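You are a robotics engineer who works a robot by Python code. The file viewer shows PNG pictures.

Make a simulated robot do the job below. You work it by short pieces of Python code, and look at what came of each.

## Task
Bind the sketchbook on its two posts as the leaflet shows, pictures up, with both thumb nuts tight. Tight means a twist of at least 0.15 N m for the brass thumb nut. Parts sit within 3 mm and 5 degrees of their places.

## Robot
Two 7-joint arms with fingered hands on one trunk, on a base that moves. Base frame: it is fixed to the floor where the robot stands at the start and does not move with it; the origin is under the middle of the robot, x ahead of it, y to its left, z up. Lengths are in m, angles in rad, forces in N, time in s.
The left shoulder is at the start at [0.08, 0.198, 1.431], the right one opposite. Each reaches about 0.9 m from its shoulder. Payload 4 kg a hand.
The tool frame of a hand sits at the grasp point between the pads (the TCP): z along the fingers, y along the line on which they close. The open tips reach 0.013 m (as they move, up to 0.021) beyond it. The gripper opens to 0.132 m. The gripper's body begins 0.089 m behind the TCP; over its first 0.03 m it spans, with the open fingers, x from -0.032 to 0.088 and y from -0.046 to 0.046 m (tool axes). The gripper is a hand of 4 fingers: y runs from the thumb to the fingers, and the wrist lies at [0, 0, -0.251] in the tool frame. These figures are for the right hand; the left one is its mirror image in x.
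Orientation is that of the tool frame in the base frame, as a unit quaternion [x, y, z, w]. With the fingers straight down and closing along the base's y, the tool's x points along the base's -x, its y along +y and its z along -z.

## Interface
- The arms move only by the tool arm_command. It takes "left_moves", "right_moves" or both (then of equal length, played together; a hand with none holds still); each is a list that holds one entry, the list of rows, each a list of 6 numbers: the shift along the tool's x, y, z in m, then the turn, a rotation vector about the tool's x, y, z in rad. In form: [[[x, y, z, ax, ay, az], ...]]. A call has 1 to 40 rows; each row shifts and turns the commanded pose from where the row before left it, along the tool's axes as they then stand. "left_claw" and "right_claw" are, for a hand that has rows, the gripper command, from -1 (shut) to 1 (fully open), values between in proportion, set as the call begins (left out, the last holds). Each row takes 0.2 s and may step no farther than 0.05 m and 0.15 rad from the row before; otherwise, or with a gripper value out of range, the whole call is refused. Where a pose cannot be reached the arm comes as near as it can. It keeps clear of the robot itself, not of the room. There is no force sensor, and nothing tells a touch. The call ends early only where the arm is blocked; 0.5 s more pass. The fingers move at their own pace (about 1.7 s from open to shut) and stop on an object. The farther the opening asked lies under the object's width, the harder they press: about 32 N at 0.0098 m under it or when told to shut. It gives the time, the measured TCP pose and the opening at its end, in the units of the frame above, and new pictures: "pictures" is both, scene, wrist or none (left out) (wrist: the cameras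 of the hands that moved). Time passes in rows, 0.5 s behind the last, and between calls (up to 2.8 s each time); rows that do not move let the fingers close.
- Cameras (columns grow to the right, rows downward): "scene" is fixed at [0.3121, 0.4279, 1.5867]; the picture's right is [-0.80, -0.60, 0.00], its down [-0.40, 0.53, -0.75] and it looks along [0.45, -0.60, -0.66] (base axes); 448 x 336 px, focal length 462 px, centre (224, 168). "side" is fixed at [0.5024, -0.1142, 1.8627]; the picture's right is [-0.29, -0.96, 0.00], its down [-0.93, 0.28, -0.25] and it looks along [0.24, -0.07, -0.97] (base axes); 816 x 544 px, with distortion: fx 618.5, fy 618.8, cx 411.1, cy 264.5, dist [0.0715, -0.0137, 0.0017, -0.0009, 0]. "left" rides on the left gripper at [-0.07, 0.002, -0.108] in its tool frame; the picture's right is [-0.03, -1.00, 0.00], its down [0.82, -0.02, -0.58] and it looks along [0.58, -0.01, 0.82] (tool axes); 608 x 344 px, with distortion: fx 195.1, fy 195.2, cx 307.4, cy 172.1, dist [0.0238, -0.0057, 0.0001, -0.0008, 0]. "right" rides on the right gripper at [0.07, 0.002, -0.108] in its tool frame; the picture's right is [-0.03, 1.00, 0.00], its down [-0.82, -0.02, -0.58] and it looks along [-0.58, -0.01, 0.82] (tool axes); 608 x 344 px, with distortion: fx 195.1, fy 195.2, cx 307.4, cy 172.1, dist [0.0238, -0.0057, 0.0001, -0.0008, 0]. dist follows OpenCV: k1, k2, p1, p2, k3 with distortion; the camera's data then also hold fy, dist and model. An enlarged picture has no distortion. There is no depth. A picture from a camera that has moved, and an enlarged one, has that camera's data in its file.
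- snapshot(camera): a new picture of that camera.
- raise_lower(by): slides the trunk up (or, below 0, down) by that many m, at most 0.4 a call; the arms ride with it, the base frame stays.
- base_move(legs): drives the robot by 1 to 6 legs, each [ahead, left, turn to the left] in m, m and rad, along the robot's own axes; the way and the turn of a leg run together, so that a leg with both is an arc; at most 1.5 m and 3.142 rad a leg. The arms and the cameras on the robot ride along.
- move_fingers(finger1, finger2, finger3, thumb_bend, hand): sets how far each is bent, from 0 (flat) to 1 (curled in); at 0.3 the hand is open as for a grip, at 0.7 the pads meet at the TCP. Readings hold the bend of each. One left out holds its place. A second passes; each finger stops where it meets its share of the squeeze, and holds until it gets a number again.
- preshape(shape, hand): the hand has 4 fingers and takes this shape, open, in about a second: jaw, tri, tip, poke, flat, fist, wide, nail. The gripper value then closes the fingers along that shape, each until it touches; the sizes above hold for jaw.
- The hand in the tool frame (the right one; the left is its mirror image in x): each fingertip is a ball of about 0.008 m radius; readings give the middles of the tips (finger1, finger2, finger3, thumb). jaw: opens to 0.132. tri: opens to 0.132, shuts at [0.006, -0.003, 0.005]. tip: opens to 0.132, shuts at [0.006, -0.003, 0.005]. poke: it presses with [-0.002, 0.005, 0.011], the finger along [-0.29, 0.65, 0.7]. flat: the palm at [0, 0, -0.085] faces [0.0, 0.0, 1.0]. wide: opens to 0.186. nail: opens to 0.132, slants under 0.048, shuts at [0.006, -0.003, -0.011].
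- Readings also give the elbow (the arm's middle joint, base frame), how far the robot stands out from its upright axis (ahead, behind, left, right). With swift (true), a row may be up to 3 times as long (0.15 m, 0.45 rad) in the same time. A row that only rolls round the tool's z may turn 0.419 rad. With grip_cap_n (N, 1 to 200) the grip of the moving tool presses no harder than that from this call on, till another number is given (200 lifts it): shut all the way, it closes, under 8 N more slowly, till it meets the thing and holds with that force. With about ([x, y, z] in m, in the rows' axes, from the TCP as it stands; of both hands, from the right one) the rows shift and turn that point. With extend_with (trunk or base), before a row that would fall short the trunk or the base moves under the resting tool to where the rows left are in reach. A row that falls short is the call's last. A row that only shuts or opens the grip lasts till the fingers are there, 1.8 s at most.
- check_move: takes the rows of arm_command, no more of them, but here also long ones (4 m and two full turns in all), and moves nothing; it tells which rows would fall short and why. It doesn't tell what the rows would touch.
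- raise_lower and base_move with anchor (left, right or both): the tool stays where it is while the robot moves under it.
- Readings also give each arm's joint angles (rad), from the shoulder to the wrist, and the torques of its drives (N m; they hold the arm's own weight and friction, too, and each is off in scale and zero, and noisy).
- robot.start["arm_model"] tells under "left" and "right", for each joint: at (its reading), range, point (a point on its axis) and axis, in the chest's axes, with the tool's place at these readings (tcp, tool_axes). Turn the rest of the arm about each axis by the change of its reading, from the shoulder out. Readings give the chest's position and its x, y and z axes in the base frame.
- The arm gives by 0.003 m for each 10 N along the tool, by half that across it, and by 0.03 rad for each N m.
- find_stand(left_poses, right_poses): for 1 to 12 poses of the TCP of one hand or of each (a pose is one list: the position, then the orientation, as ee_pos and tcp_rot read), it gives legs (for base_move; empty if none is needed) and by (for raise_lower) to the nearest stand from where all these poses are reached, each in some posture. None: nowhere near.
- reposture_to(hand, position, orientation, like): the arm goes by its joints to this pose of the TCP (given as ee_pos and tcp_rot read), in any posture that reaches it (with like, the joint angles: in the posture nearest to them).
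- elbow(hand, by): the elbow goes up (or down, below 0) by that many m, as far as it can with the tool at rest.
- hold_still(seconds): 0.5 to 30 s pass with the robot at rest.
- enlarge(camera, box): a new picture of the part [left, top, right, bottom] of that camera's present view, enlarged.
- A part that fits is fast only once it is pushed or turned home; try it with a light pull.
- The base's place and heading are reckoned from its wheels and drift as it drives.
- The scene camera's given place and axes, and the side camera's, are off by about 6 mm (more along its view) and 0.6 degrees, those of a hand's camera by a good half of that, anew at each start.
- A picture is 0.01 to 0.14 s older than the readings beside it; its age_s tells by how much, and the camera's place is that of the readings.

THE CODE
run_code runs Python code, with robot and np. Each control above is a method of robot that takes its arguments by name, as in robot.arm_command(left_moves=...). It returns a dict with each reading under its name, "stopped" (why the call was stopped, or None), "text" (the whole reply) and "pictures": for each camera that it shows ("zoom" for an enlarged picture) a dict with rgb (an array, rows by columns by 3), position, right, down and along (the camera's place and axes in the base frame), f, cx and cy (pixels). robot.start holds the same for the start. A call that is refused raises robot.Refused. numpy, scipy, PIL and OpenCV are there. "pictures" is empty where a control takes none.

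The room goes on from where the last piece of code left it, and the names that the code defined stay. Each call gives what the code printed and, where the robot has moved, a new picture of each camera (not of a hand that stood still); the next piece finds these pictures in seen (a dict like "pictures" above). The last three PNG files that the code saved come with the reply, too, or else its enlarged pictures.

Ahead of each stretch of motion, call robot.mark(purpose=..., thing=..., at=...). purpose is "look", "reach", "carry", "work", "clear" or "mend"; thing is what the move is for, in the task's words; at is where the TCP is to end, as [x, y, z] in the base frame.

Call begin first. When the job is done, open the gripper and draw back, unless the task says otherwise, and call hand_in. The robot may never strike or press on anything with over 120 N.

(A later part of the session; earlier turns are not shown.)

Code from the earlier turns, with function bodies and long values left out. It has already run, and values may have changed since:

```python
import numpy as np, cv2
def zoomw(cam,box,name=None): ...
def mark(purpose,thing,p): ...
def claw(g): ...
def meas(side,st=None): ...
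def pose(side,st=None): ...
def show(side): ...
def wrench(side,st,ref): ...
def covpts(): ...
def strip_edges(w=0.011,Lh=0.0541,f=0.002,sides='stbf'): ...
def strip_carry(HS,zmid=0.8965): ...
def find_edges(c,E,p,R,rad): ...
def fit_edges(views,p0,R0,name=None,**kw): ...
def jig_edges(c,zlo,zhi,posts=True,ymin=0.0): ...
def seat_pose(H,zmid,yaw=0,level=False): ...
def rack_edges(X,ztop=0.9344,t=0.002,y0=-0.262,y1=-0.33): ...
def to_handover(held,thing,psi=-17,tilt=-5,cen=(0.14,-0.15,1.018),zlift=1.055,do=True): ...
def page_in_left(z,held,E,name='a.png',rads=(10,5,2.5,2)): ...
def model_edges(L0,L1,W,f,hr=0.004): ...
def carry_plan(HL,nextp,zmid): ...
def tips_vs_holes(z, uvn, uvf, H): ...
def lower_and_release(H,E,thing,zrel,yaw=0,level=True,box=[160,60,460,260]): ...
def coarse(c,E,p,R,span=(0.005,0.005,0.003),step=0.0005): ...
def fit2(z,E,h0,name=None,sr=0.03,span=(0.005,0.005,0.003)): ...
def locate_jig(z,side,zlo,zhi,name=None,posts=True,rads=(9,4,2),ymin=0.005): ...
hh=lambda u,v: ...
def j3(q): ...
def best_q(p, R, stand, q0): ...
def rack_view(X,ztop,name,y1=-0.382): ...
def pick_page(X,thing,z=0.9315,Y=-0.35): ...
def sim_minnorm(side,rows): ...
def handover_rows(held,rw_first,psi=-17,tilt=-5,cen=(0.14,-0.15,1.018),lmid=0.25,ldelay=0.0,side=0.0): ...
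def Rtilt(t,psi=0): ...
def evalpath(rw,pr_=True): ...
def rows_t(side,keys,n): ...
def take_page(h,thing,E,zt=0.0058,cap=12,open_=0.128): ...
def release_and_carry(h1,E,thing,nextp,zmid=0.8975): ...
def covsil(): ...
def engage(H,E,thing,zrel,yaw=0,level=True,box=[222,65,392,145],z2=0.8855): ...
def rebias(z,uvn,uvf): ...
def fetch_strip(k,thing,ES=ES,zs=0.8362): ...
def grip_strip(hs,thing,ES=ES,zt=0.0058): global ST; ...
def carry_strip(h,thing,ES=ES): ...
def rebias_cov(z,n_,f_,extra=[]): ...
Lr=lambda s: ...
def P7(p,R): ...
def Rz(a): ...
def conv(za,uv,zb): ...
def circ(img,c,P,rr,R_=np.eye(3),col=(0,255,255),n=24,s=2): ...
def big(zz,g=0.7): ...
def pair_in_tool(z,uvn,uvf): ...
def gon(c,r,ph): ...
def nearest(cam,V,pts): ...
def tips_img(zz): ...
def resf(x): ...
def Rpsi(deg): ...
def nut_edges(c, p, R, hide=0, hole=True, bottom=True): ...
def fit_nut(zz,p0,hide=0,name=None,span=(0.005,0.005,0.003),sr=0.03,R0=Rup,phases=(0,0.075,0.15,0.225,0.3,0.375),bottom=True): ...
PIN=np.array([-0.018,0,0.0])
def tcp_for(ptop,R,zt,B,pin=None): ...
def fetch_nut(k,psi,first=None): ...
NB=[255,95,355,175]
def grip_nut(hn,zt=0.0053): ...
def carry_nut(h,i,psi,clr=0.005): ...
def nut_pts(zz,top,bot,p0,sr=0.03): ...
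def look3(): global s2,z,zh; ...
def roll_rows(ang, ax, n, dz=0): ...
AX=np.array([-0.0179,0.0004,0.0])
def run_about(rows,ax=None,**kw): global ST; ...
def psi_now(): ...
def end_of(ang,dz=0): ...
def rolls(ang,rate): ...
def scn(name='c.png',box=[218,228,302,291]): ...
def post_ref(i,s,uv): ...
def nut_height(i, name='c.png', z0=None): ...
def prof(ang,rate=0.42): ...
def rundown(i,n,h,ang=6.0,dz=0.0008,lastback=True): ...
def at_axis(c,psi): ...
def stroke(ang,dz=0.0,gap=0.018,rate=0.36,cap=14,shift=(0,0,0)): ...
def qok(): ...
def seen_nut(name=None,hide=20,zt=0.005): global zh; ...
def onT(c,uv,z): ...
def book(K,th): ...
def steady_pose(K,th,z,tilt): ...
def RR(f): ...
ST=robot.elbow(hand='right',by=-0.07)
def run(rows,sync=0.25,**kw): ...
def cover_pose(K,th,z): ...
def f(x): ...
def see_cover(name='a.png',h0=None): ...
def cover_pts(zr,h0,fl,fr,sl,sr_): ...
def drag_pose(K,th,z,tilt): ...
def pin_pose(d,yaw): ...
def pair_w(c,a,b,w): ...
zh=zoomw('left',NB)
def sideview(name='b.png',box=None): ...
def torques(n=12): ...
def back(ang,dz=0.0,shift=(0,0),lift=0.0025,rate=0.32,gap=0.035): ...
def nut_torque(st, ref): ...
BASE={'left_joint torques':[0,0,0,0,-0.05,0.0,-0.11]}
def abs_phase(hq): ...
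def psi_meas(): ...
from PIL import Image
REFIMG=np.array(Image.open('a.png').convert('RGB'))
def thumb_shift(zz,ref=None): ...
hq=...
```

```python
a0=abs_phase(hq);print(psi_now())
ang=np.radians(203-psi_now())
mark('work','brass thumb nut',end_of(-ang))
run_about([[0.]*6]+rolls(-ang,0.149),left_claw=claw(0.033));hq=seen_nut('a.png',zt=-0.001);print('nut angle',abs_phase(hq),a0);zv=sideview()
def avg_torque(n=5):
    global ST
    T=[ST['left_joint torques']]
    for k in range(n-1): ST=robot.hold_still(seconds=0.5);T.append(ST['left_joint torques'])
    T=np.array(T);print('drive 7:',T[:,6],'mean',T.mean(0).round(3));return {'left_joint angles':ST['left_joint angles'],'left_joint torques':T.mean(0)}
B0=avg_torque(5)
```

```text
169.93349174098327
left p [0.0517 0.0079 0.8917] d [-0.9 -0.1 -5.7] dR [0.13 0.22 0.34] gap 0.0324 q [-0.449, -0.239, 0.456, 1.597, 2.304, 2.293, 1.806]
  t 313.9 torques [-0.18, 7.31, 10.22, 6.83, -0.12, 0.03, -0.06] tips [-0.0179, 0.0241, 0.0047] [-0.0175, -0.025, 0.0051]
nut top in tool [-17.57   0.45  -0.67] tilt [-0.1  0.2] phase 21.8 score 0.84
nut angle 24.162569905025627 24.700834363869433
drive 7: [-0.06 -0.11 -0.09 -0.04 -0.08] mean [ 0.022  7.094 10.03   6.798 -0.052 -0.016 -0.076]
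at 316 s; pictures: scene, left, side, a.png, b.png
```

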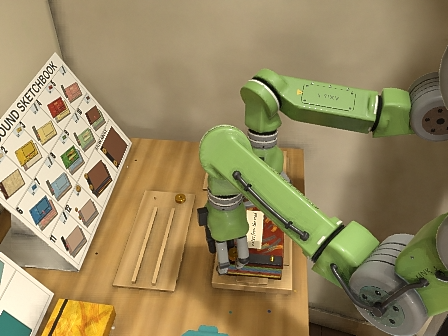

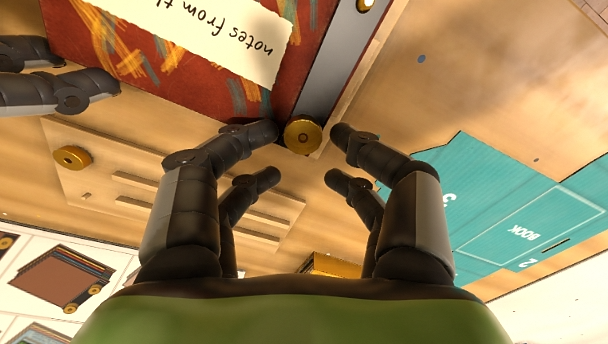

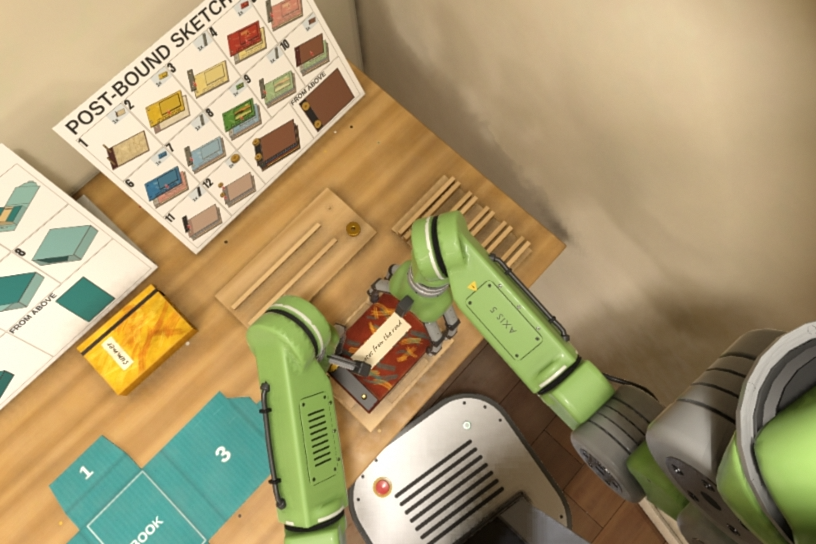

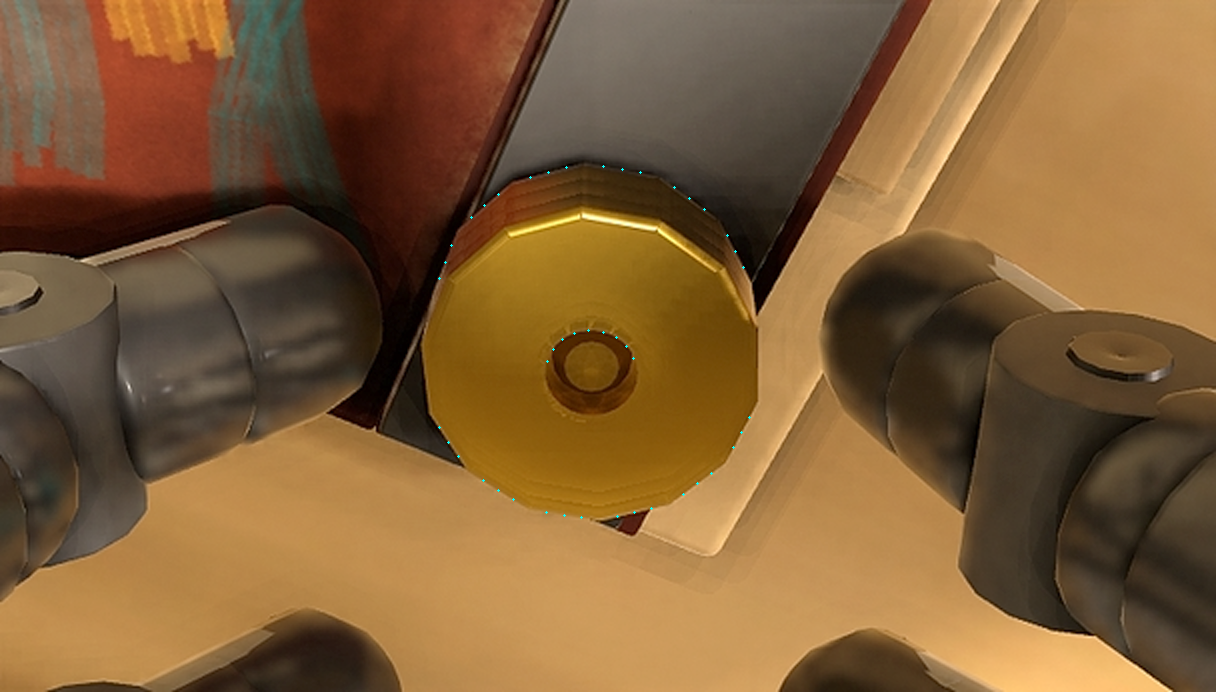

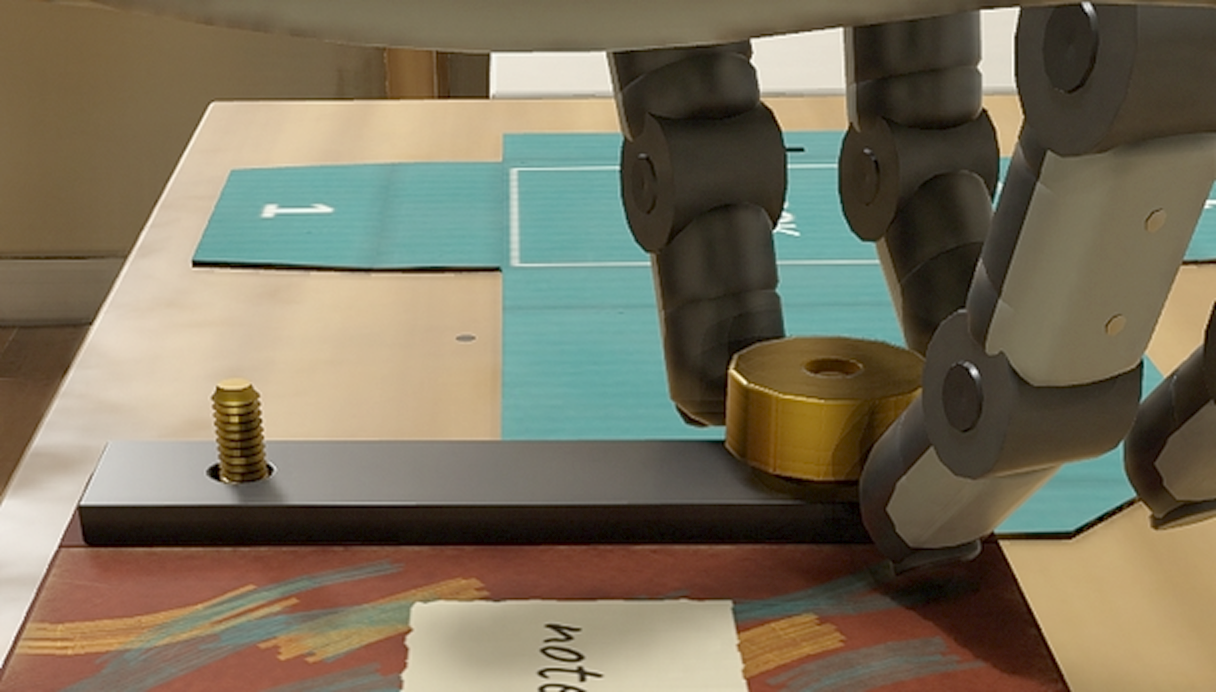

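```python
hq=seen_nut('a.png',zt=0.0);print(hq[0],abs_phase(hq));sideview();s=scn();show('left');print(ST['left_joint angles'],AX,PIN)
```

```text
nut top in tool [-17.46   0.58  -0.15] tilt [-0.1  0.2] phase 21.5 score 0.86
[-0.0175  0.0006 -0.0001] 24.01265262656846
left p [0.0516 0.0082 0.8921] d [-1.1  0.2 -5.3] dR [0.35 0.09 0.19] gap 0.0324 q [-0.449, -0.241, 0.459, 1.599, 2.302, 2.297, 1.801]
[-0.449, -0.241, 0.459, 1.599, 2.302, 2.297, 1.801] [-0.0179  0.0004  0.    ] [-0.018  0.     0.   ]
at 316 s; pictures: a.png, b.png, c.png
```

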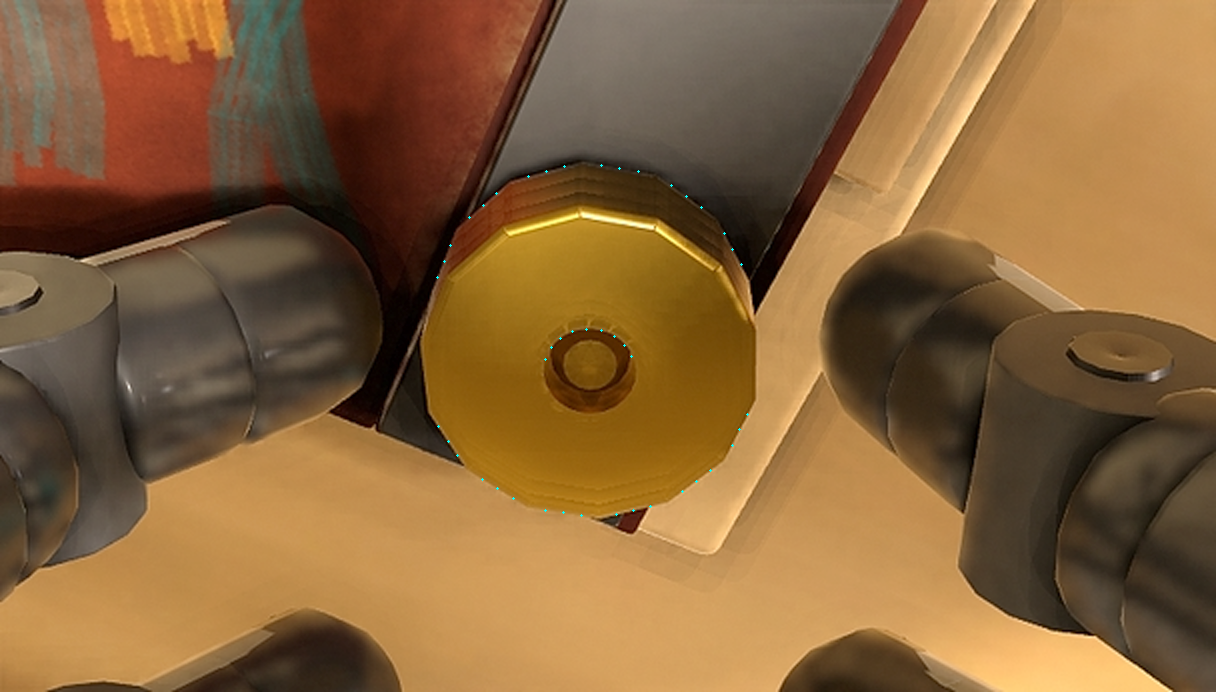

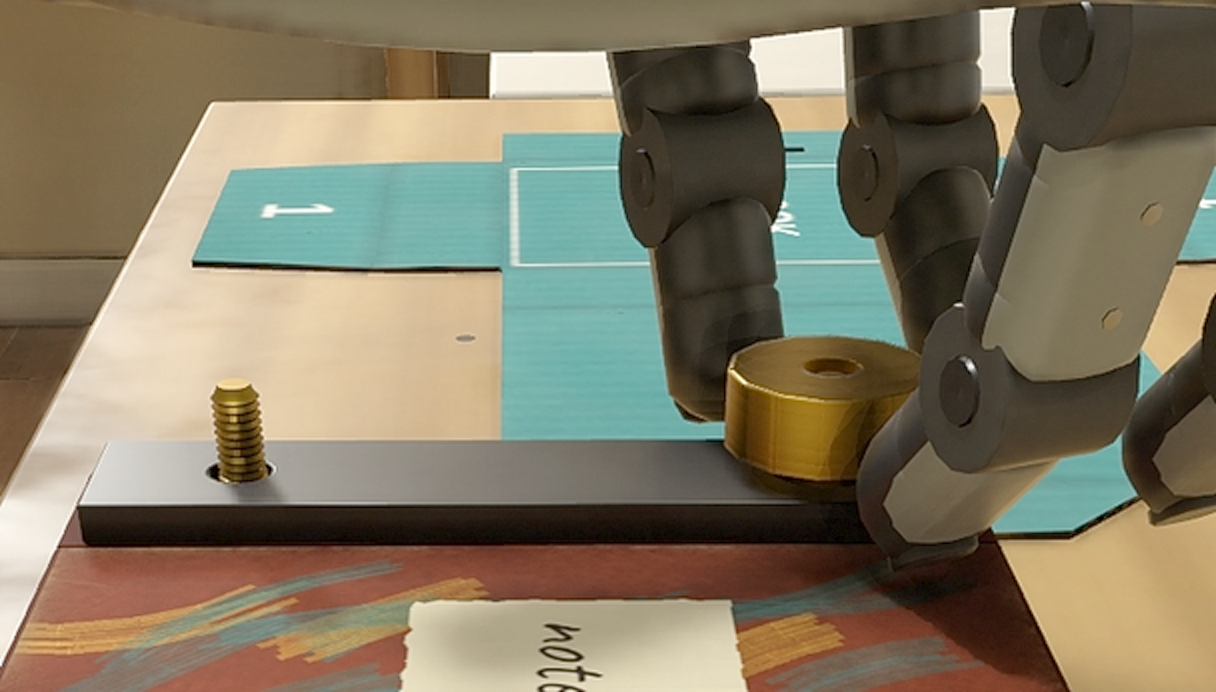

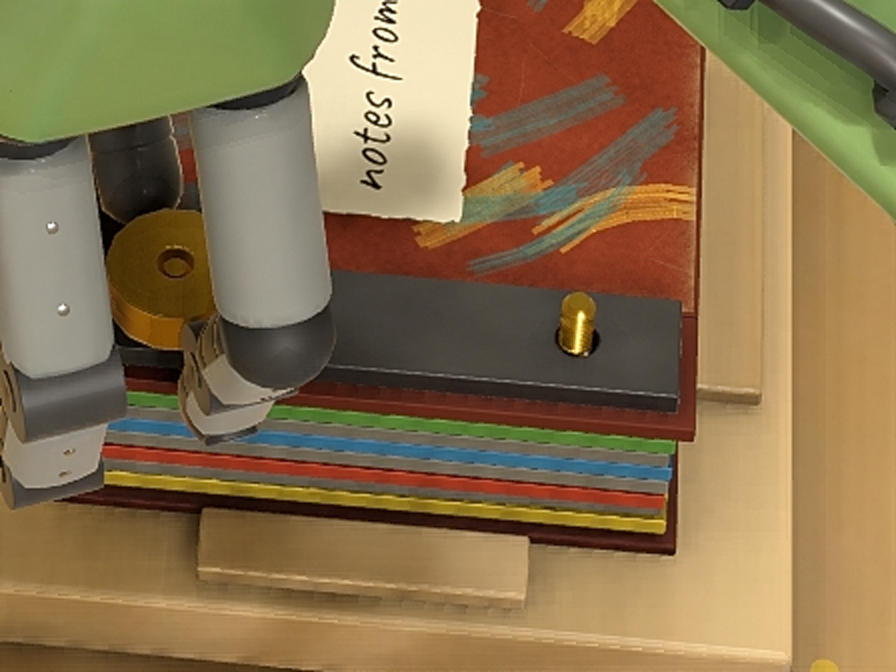

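```python
mark('work','brass thumb nut',pose('left')[0])
run_about([[0.]*6],left_claw=-1,grip_cap_n=30)
print(ST['left_fingertips'],ST['left_bend'],ST['left_finger_gap'])
print('force',wrench('left',ST,B0),nut_torque(ST,B0))
hq=seen_nut('a.png',hide=35,zt=0.0);print(abs_phase(hq),thumb_shift(zh));sideview()
```

```text
left p [0.0516 0.0082 0.892 ] d [-1.1  0.2 -5.4] dR [0.35 0.09 0.19] gap 0.0157 q [-0.449, -0.241, 0.459, 1.599, 2.302, 2.297, 1.801]
  t 317.0 torques [-0.35, 7.23, 10.1, 6.93, -0.09, 0.06, -0.06] tips [-0.0175, 0.0205, 0.0058] [-0.0176, -0.0187, 0.0051]
[[-0.0175, 0.0205, 0.0058], [0.0171, 0.0079, 0.0051], [0.0182, -0.0095, 0.0059], [-0.0176, -0.0187, 0.0051]] [0.63, 0.7, 0.69, 0.63] 0.0157
force [ 0.3193  0.5866 -0.2026] Fx -0.2 Fy -0.6 twist -0.027 (drive 7 alone -0.016)
nut top in tool [-17.41   0.57  -0.13] tilt [0.  0.3] phase 21.4 score 0.85
23.87746737758109 [(28, -1, 0.94), (-25, 0, 0.46)]
at 317 s; pictures: scene, left, side, a.png, b.png
```

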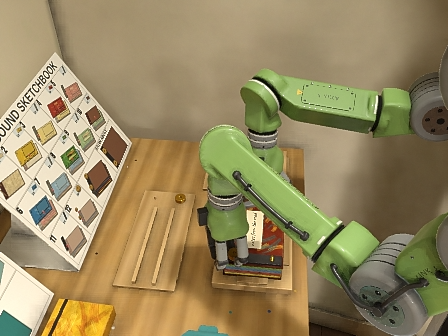

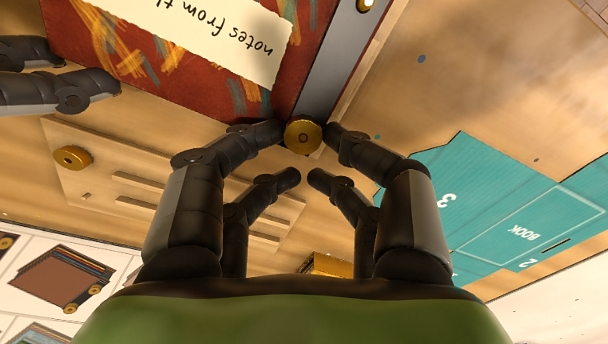

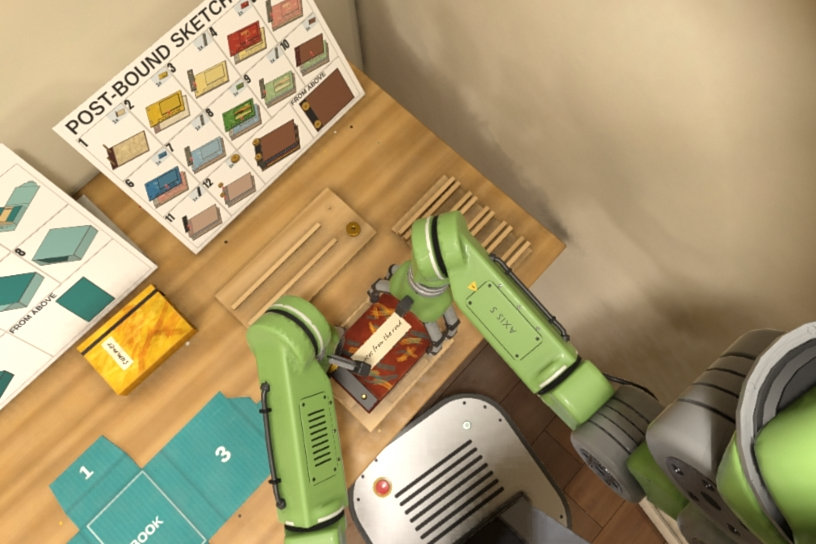

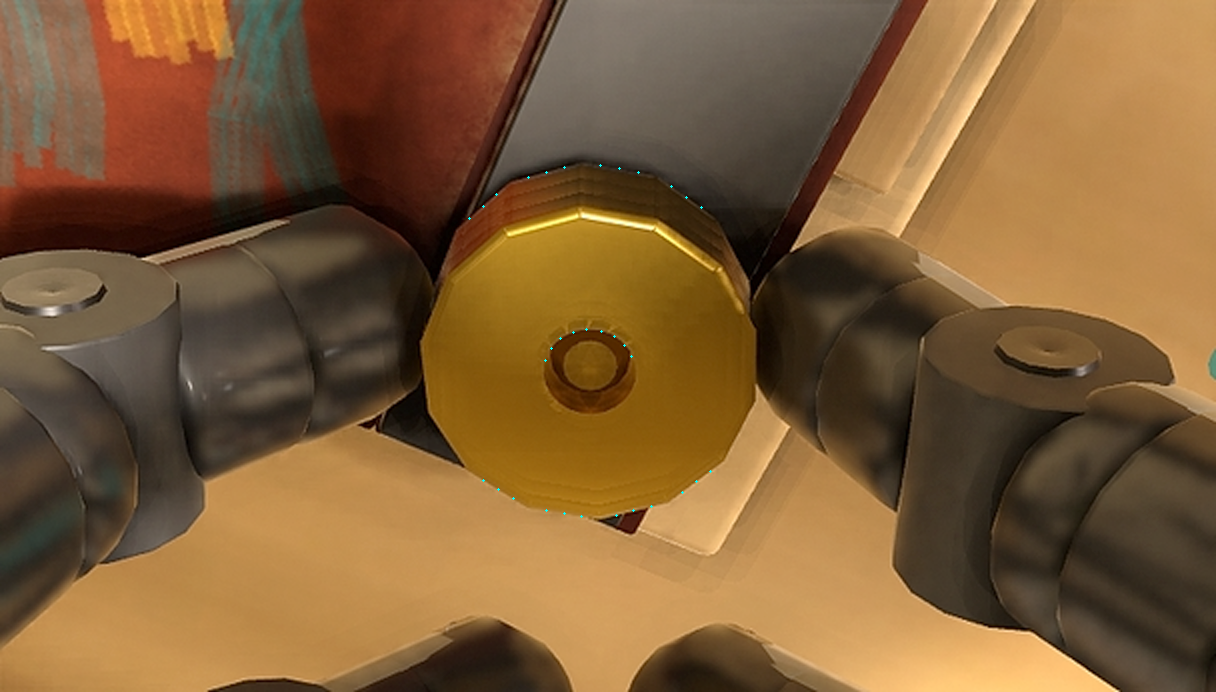

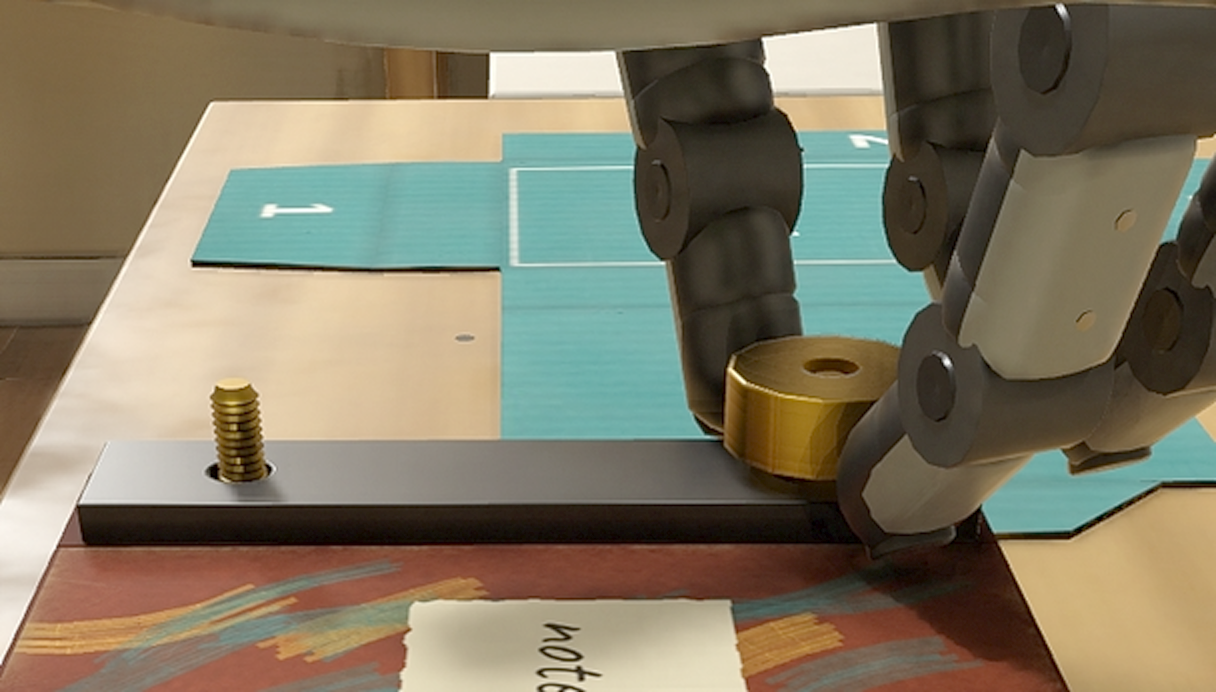

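```python
mark('work','brass thumb nut',end_of(0.75))
run_about([[0.]*6]*2+[[0,0,0,0,0,0.25]]*3,swift=True)
print(ST['left_fingertips'],ST['left_bend'],ST['left_finger_gap'])
print('force',wrench('left',ST,B0),nut_torque(ST,B0),psi_now())
hq=seen_nut('a.png',hide=35,zt=0.0);print(abs_phase(hq),thumb_shift(zh));sideview();s=scn()
```

```text
left p [ 0.0529 -0.0053  0.8961] d [-0.4 -0.2 -1.3] dR [ 0.06 -0.15  0.58] gap 0.0113 q [-0.476, -0.255, 0.534, 1.529, 2.318, 2.271, 1.103]
  t 318.5 torques [-0.42, 4.57, 8.2, 4.94, 0.03, 0.14, -0.19] tips [-0.0174, 0.0138, 0.0041] [-0.019, -0.014, 0.0037]
[[-0.0174, 0.0138, 0.0041], [0.018, 0.0, 0.0023], [0.0171, -0.0069, 0.0049], [-0.019, -0.014, 0.0037]] [0.67, 0.74, 0.7, 0.65] 0.0113
force [ 1.7106 -0.4019  4.2377] Fx -1.2 Fy -0.2 twist 0.110 (drive 7 alone 0.114) 160.02816536518827
nut top in tool [-19.84   0.46   3.14] tilt [-0.2 -0.1] phase 17.1 score 0.87
10.812928050552934 [(-24, -4, 0.74), (22, 1, 0.88)]
at 318 s; pictures: scene, left, side, a.png, b.png, c.png
```

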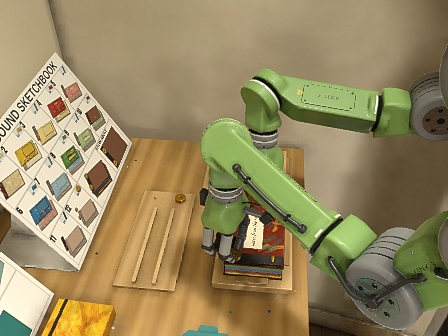

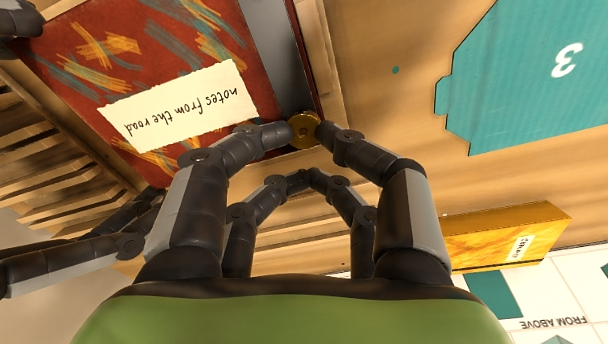

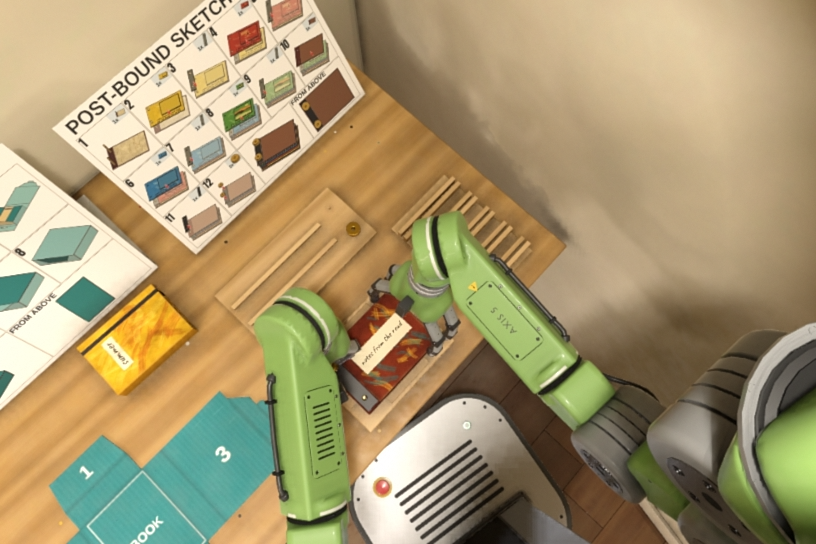

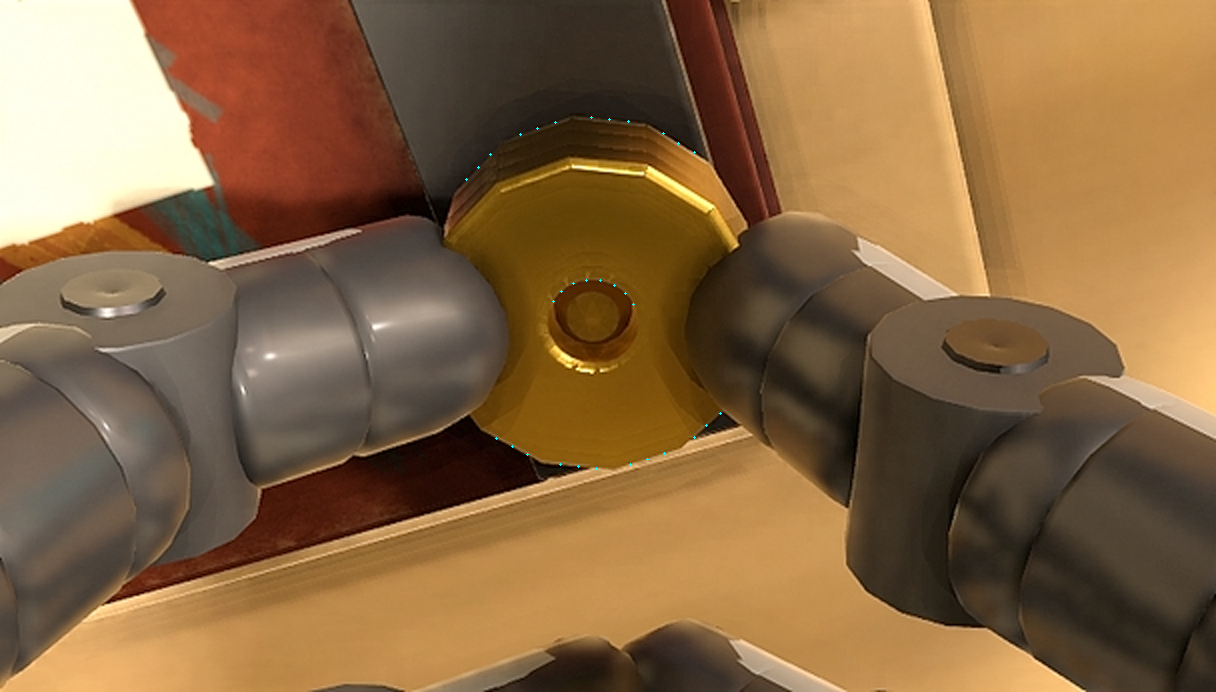

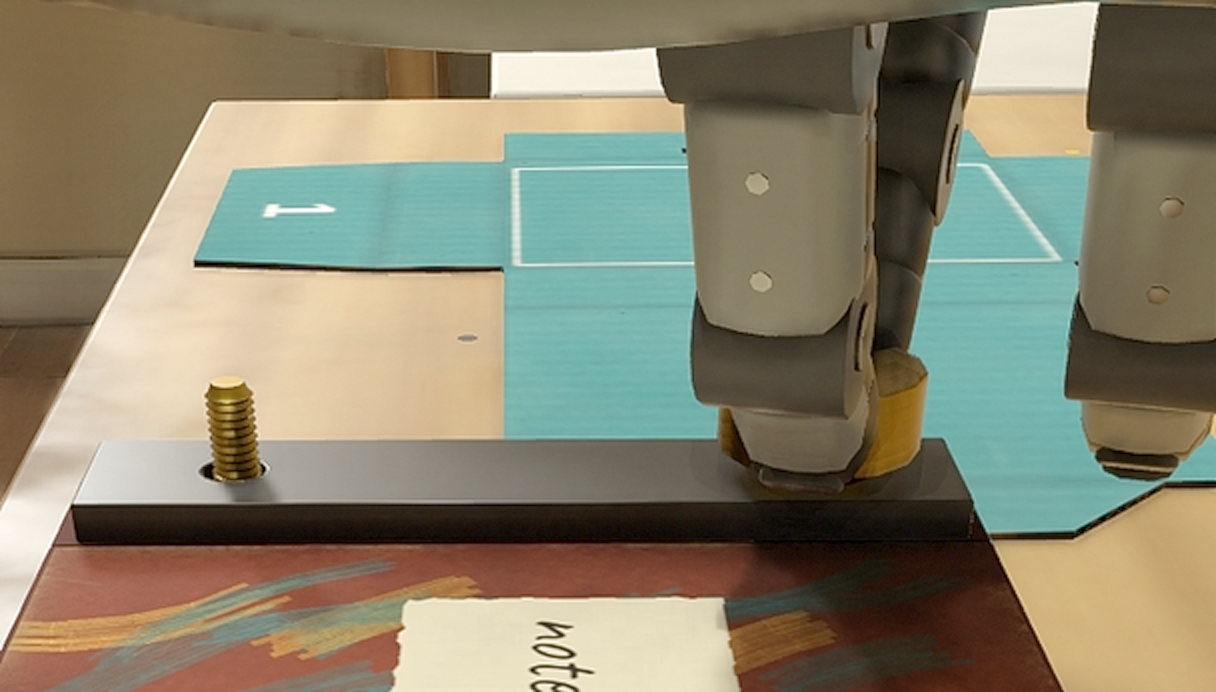

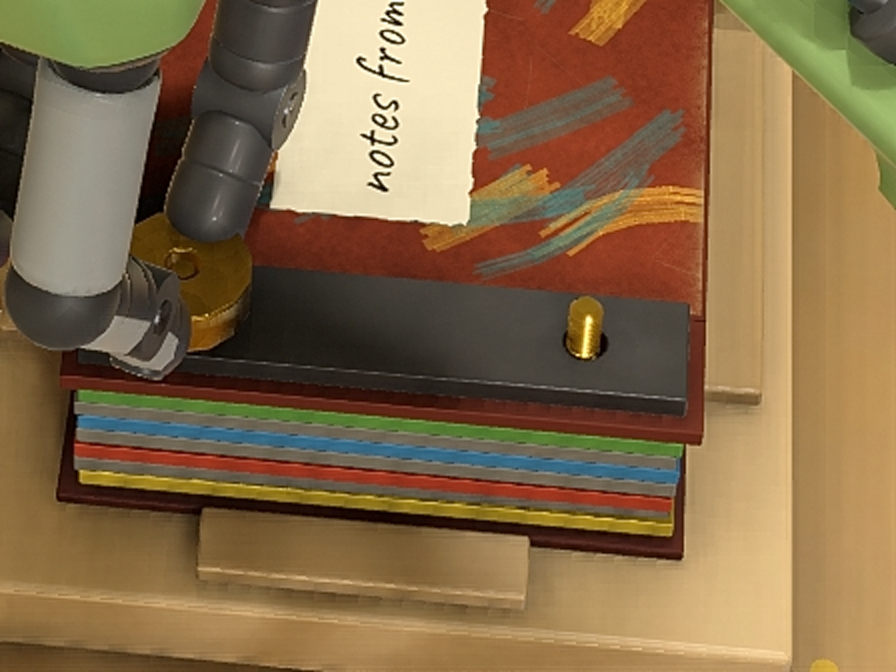

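```python
def twist(ang=0.4,n=1,pre=0,dz=0.0,**kw):
    global hq,PH
    mark('work','brass thumb nut',end_of(ang,dz))
    run_about([[0.]*6]*pre+[[0,0,dz/n,0,0,ang/n]]*n,swift=True,**kw)
    print(ST['left_fingertips'],'force',wrench('left',ST,B0).round(1),nut_torque(ST,B0),'psi %.0f'%psi_now())
    hq=seen_nut('a.png',hide=35,zt=float(np.clip(hq[0][2],-0.002,0.008)));ph=abs_phase(hq)
    print('nut advanced %.1f of %.1f'%((ph-PH+1.5)%(360/14)-1.5,np.degrees(ang)));PH=ph
PH=abs_phase(hq)
twist(0.4);sideview()
```

```text
left p [ 0.045  -0.0136  0.8995] d [-4.8 -2.4  2.1] dR [0.14 0.18 0.42] gap 0.0106 q [-0.503, -0.274, 0.599, 1.47, 2.325, 2.264, 0.728]
  t 319.2 torques [1.85, 0.81, 3.16, 1.11, -1.5, -1.44, -0.23] tips [-0.0184, 0.0055, -0.001] [-0.0182, -0.0048, -0.0007]
[[-0.0184, 0.0055, -0.001], [0.0179, -0.0023, 0.0007], [0.0177, -0.0076, 0.0045], [-0.0182, -0.0048, -0.0007]] force [-4.8 -3.5 19.4] Fx 2.4 Fy -6.0 twist 0.046 (drive 7 alone 0.154) psi 137
nut top in tool [-18.15  -2.61   1.26] tilt [ 0.  -0.1] phase 4.2 score 0.31
nut advanced 10.1 of 22.9
at 320 s; pictures: scene, left, side, a.png, b.png
```

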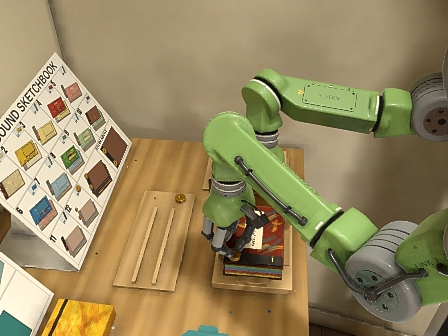

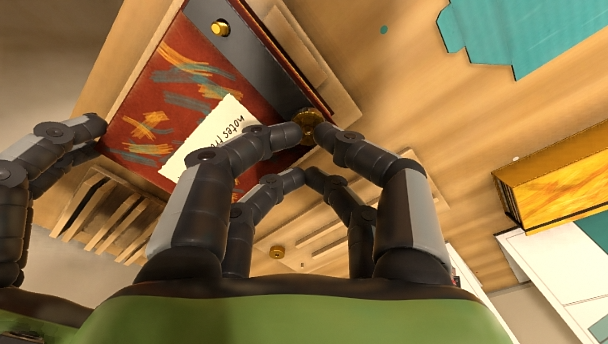

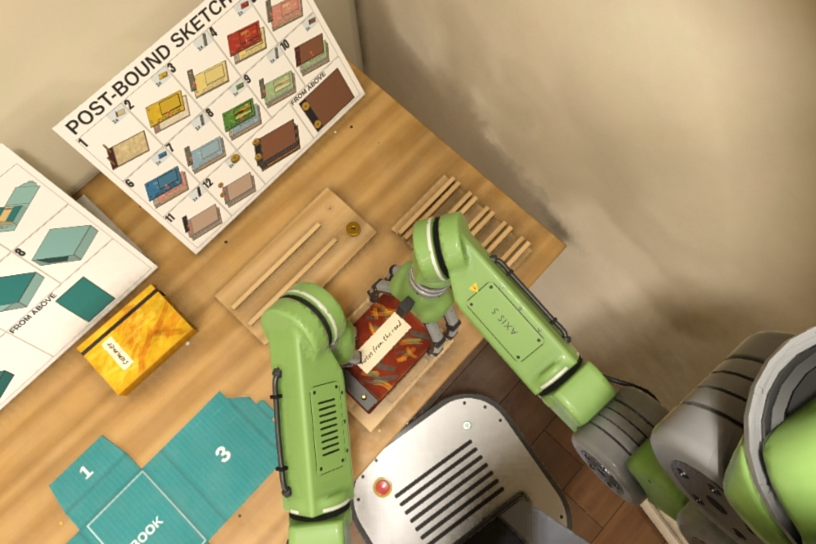

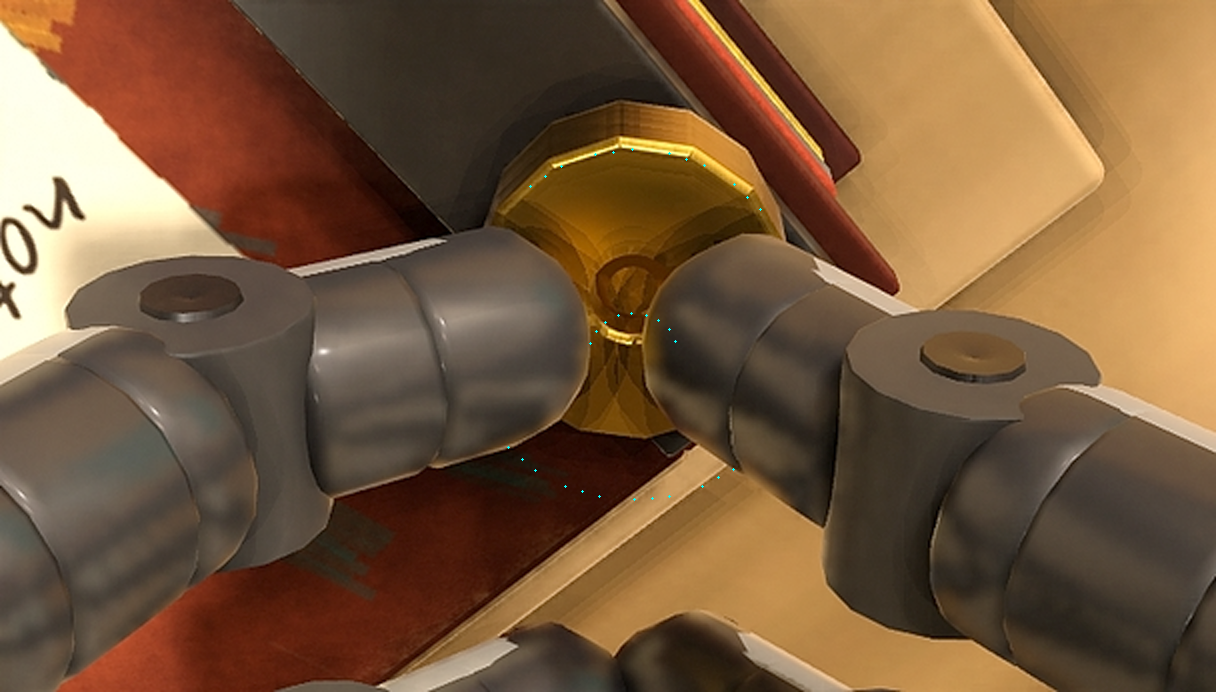

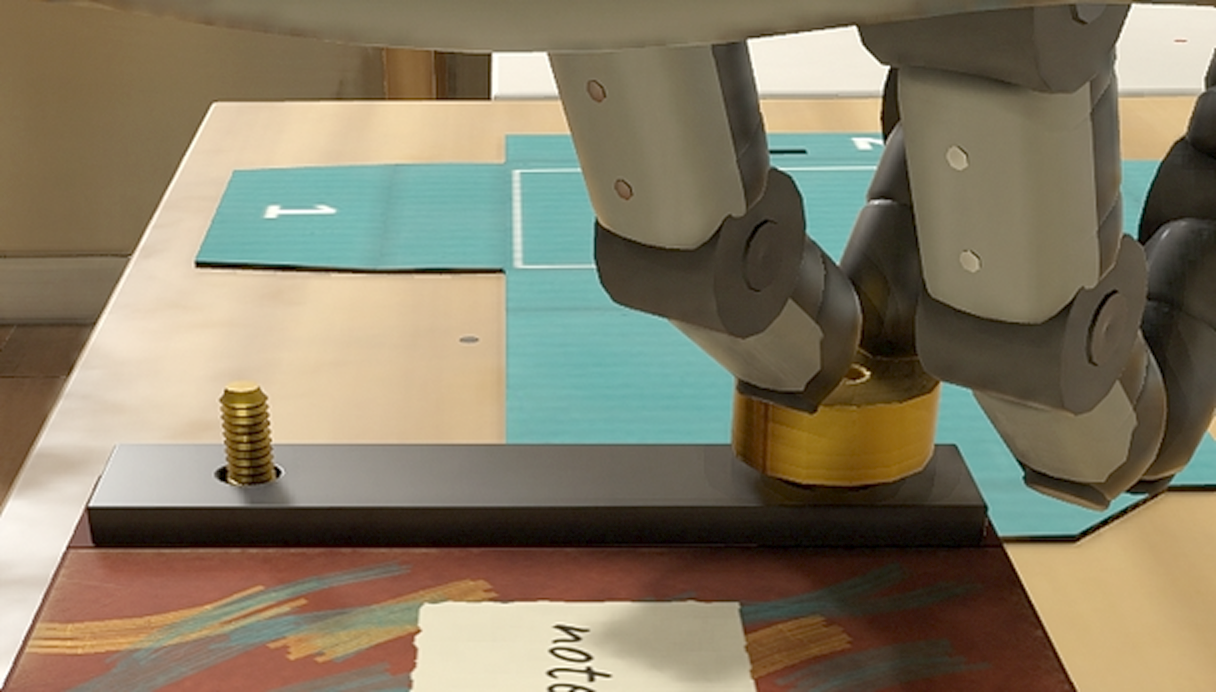

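```python
for zt in (0.007,):
    h2=fit_nut(zh,[-0.021,-0.003,zt],span=(0.003,0.003,0.003),hide=45,sr=0.01,name='a.png');print(abs_phase(h2))
print(ST['text'])
```

```text
nut top in tool [-18.87  -2.48  10.52] tilt [0.1 0.4] phase 18.9 score 0.71
9.991157880301571
clock: 319.2
left_ee_pos: [0.6403, -0.0287, 0.8995]
left_tcp_rot: [0.994, -0.106, -0.002, 0.0]
left_finger_gap: 0.0106
left_shape: jaw
left_bend: [0.73, 0.75, 0.7, 0.67]
left_fingertips: [[-0.0184, 0.0055, -0.001], [0.0179, -0.0023, 0.0007], [0.0177, -0.0076, 0.0045], [-0.0182, -0.0048, -0.0007]]
left_joint angles: [-0.503, -0.274, 0.599, 1.47, 2.325, 2.264, 0.728]
left_joint torques: [1.85, 0.81, 3.16, 1.11, -1.5, -1.44, -0.23]
left_elbow: [0.3434, 0.0306, 1.1181]
right_ee_pos: [0.6643, -0.1629, 0.8784]
right_tcp_rot: [0.862, -0.493, -0.104, -0.062]
right_finger_gap: 0.1081
right_shape: jaw
right_bend: [0.38, 0.37, 0.36, 0.37]
right_fingertips: [[0.0179, 0.0614, 0.0049], [-0.0185, 0.0627, 0.0049], [-0.0177, -0.0637, 0.005], [0.0182, -0.0611, 0.0059]]
right_joint angles: [-0.117, -0.569, 0.848, 1.368, 2.695, 2.053, -0.771]
right_joint torques: [0.38, 4.66, 10.05, 6.9, 0.06, 0.34, -0.14]
right_elbow: [0.4168, -0.3439, 1.1343]
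left joints allow a turn about the tool's z of: [3.84, -2.269]
trunk travel left (down, up): [-0.833, 0.007]
robot x, y, heading: [0.2841, -0.1746, 0.313]
stands out: [0.443, 0.275, 0.292, 0.275]
chest position: [0.2853, -0.1763, 1.4262]
chest axes: [[0.9514, 0.3081, 0.0013], [-0.3081, 0.9514, 0.0012], [-0.0008, -0.0016, 1.0]]
at 320 s; pictures: a.png
```

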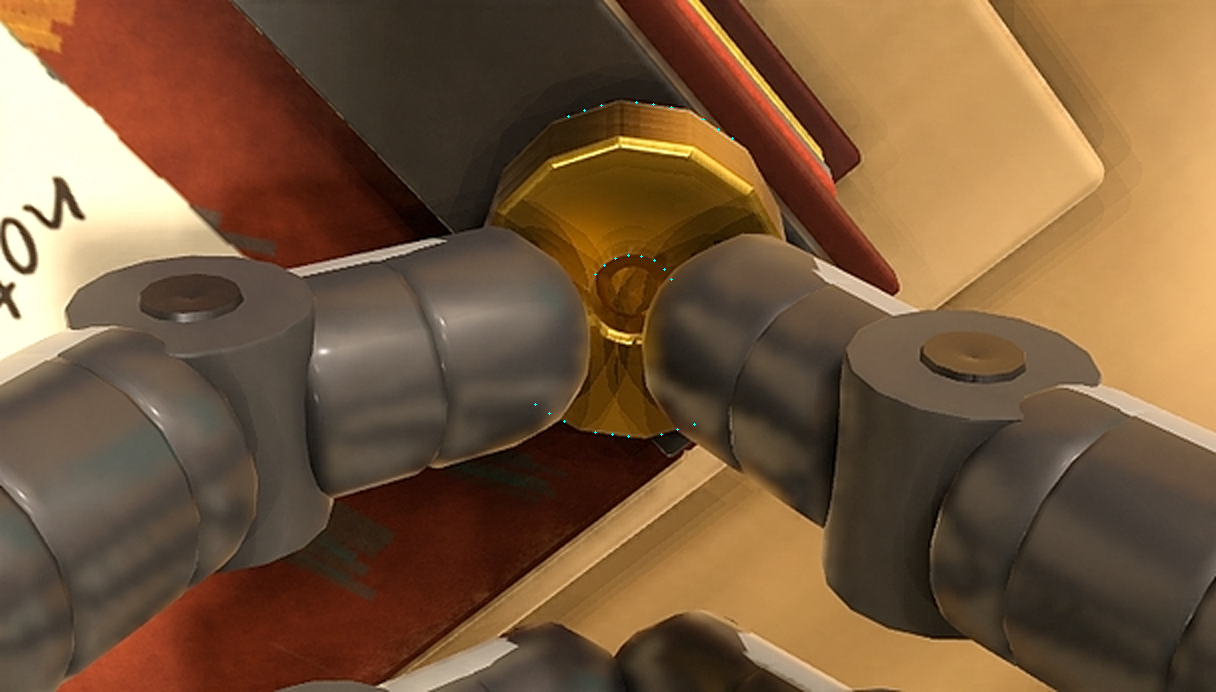

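```python
for k in range(2):
    ST=robot.hold_still(seconds=1.0);show('left');print(ST['left_fingertips'],'force',wrench('left',ST,B0).round(1),nut_torque(ST,B0),ST['left_joint torques'])
zh=zoomw('left',NB);h2=fit_nut(zh,h2[0],span=(0.003,0.003,0.003),hide=45,sr=0.01,name='a.png');print(abs_phase(h2));sideview()
```

```text
left p [ 0.0493 -0.0147  0.9027] d [-0.4 -3.4  5.3] dR [0.04 0.25 0.3 ] gap 0.0088 q [-0.501, -0.274, 0.606, 1.47, 2.321, 2.272, 0.723]
[[-0.0182, 0.0041, 0.0016], [0.0188, 0.0055, 0.0069], [0.018, -0.0067, 0.0062], [-0.0193, -0.0197, 0.0054]] force [-2.7 -2.7 22.8] Fx -0.6 Fy -3.5 twist 0.001 (drive 7 alone 0.064) [1.41, -0.72, 1.33, -0.35, -0.92, -0.55, -0.14]
left p [ 0.0494 -0.0128  0.8984] d [-0.3 -1.5  1. ] dR [0.48 0.07 0.07] gap 0.0082 q [-0.501, -0.274, 0.599, 1.468, 2.321, 2.258, 0.726]
[[-0.0184, -0.0043, -0.0025], [0.0173, 0.0012, 0.0031], [0.0193, -0.0062, 0.0059], [-0.0193, -0.0091, 0.0011]] force [ 0.7  1.3 14. ] Fx -0.1 Fy 1.1 twist 0.024 (drive 7 alone 0.004) [-0.55, 2.29, 4.99, 2.28, 0.22, 0.17, -0.08]
nut top in tool [-19.08   1.58   7.07] tilt [-0.1 -0.1] phase 8.6 score 0.41
0.03595466273920067
at 322 s; pictures: scene, left, side, a.png, b.png
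```

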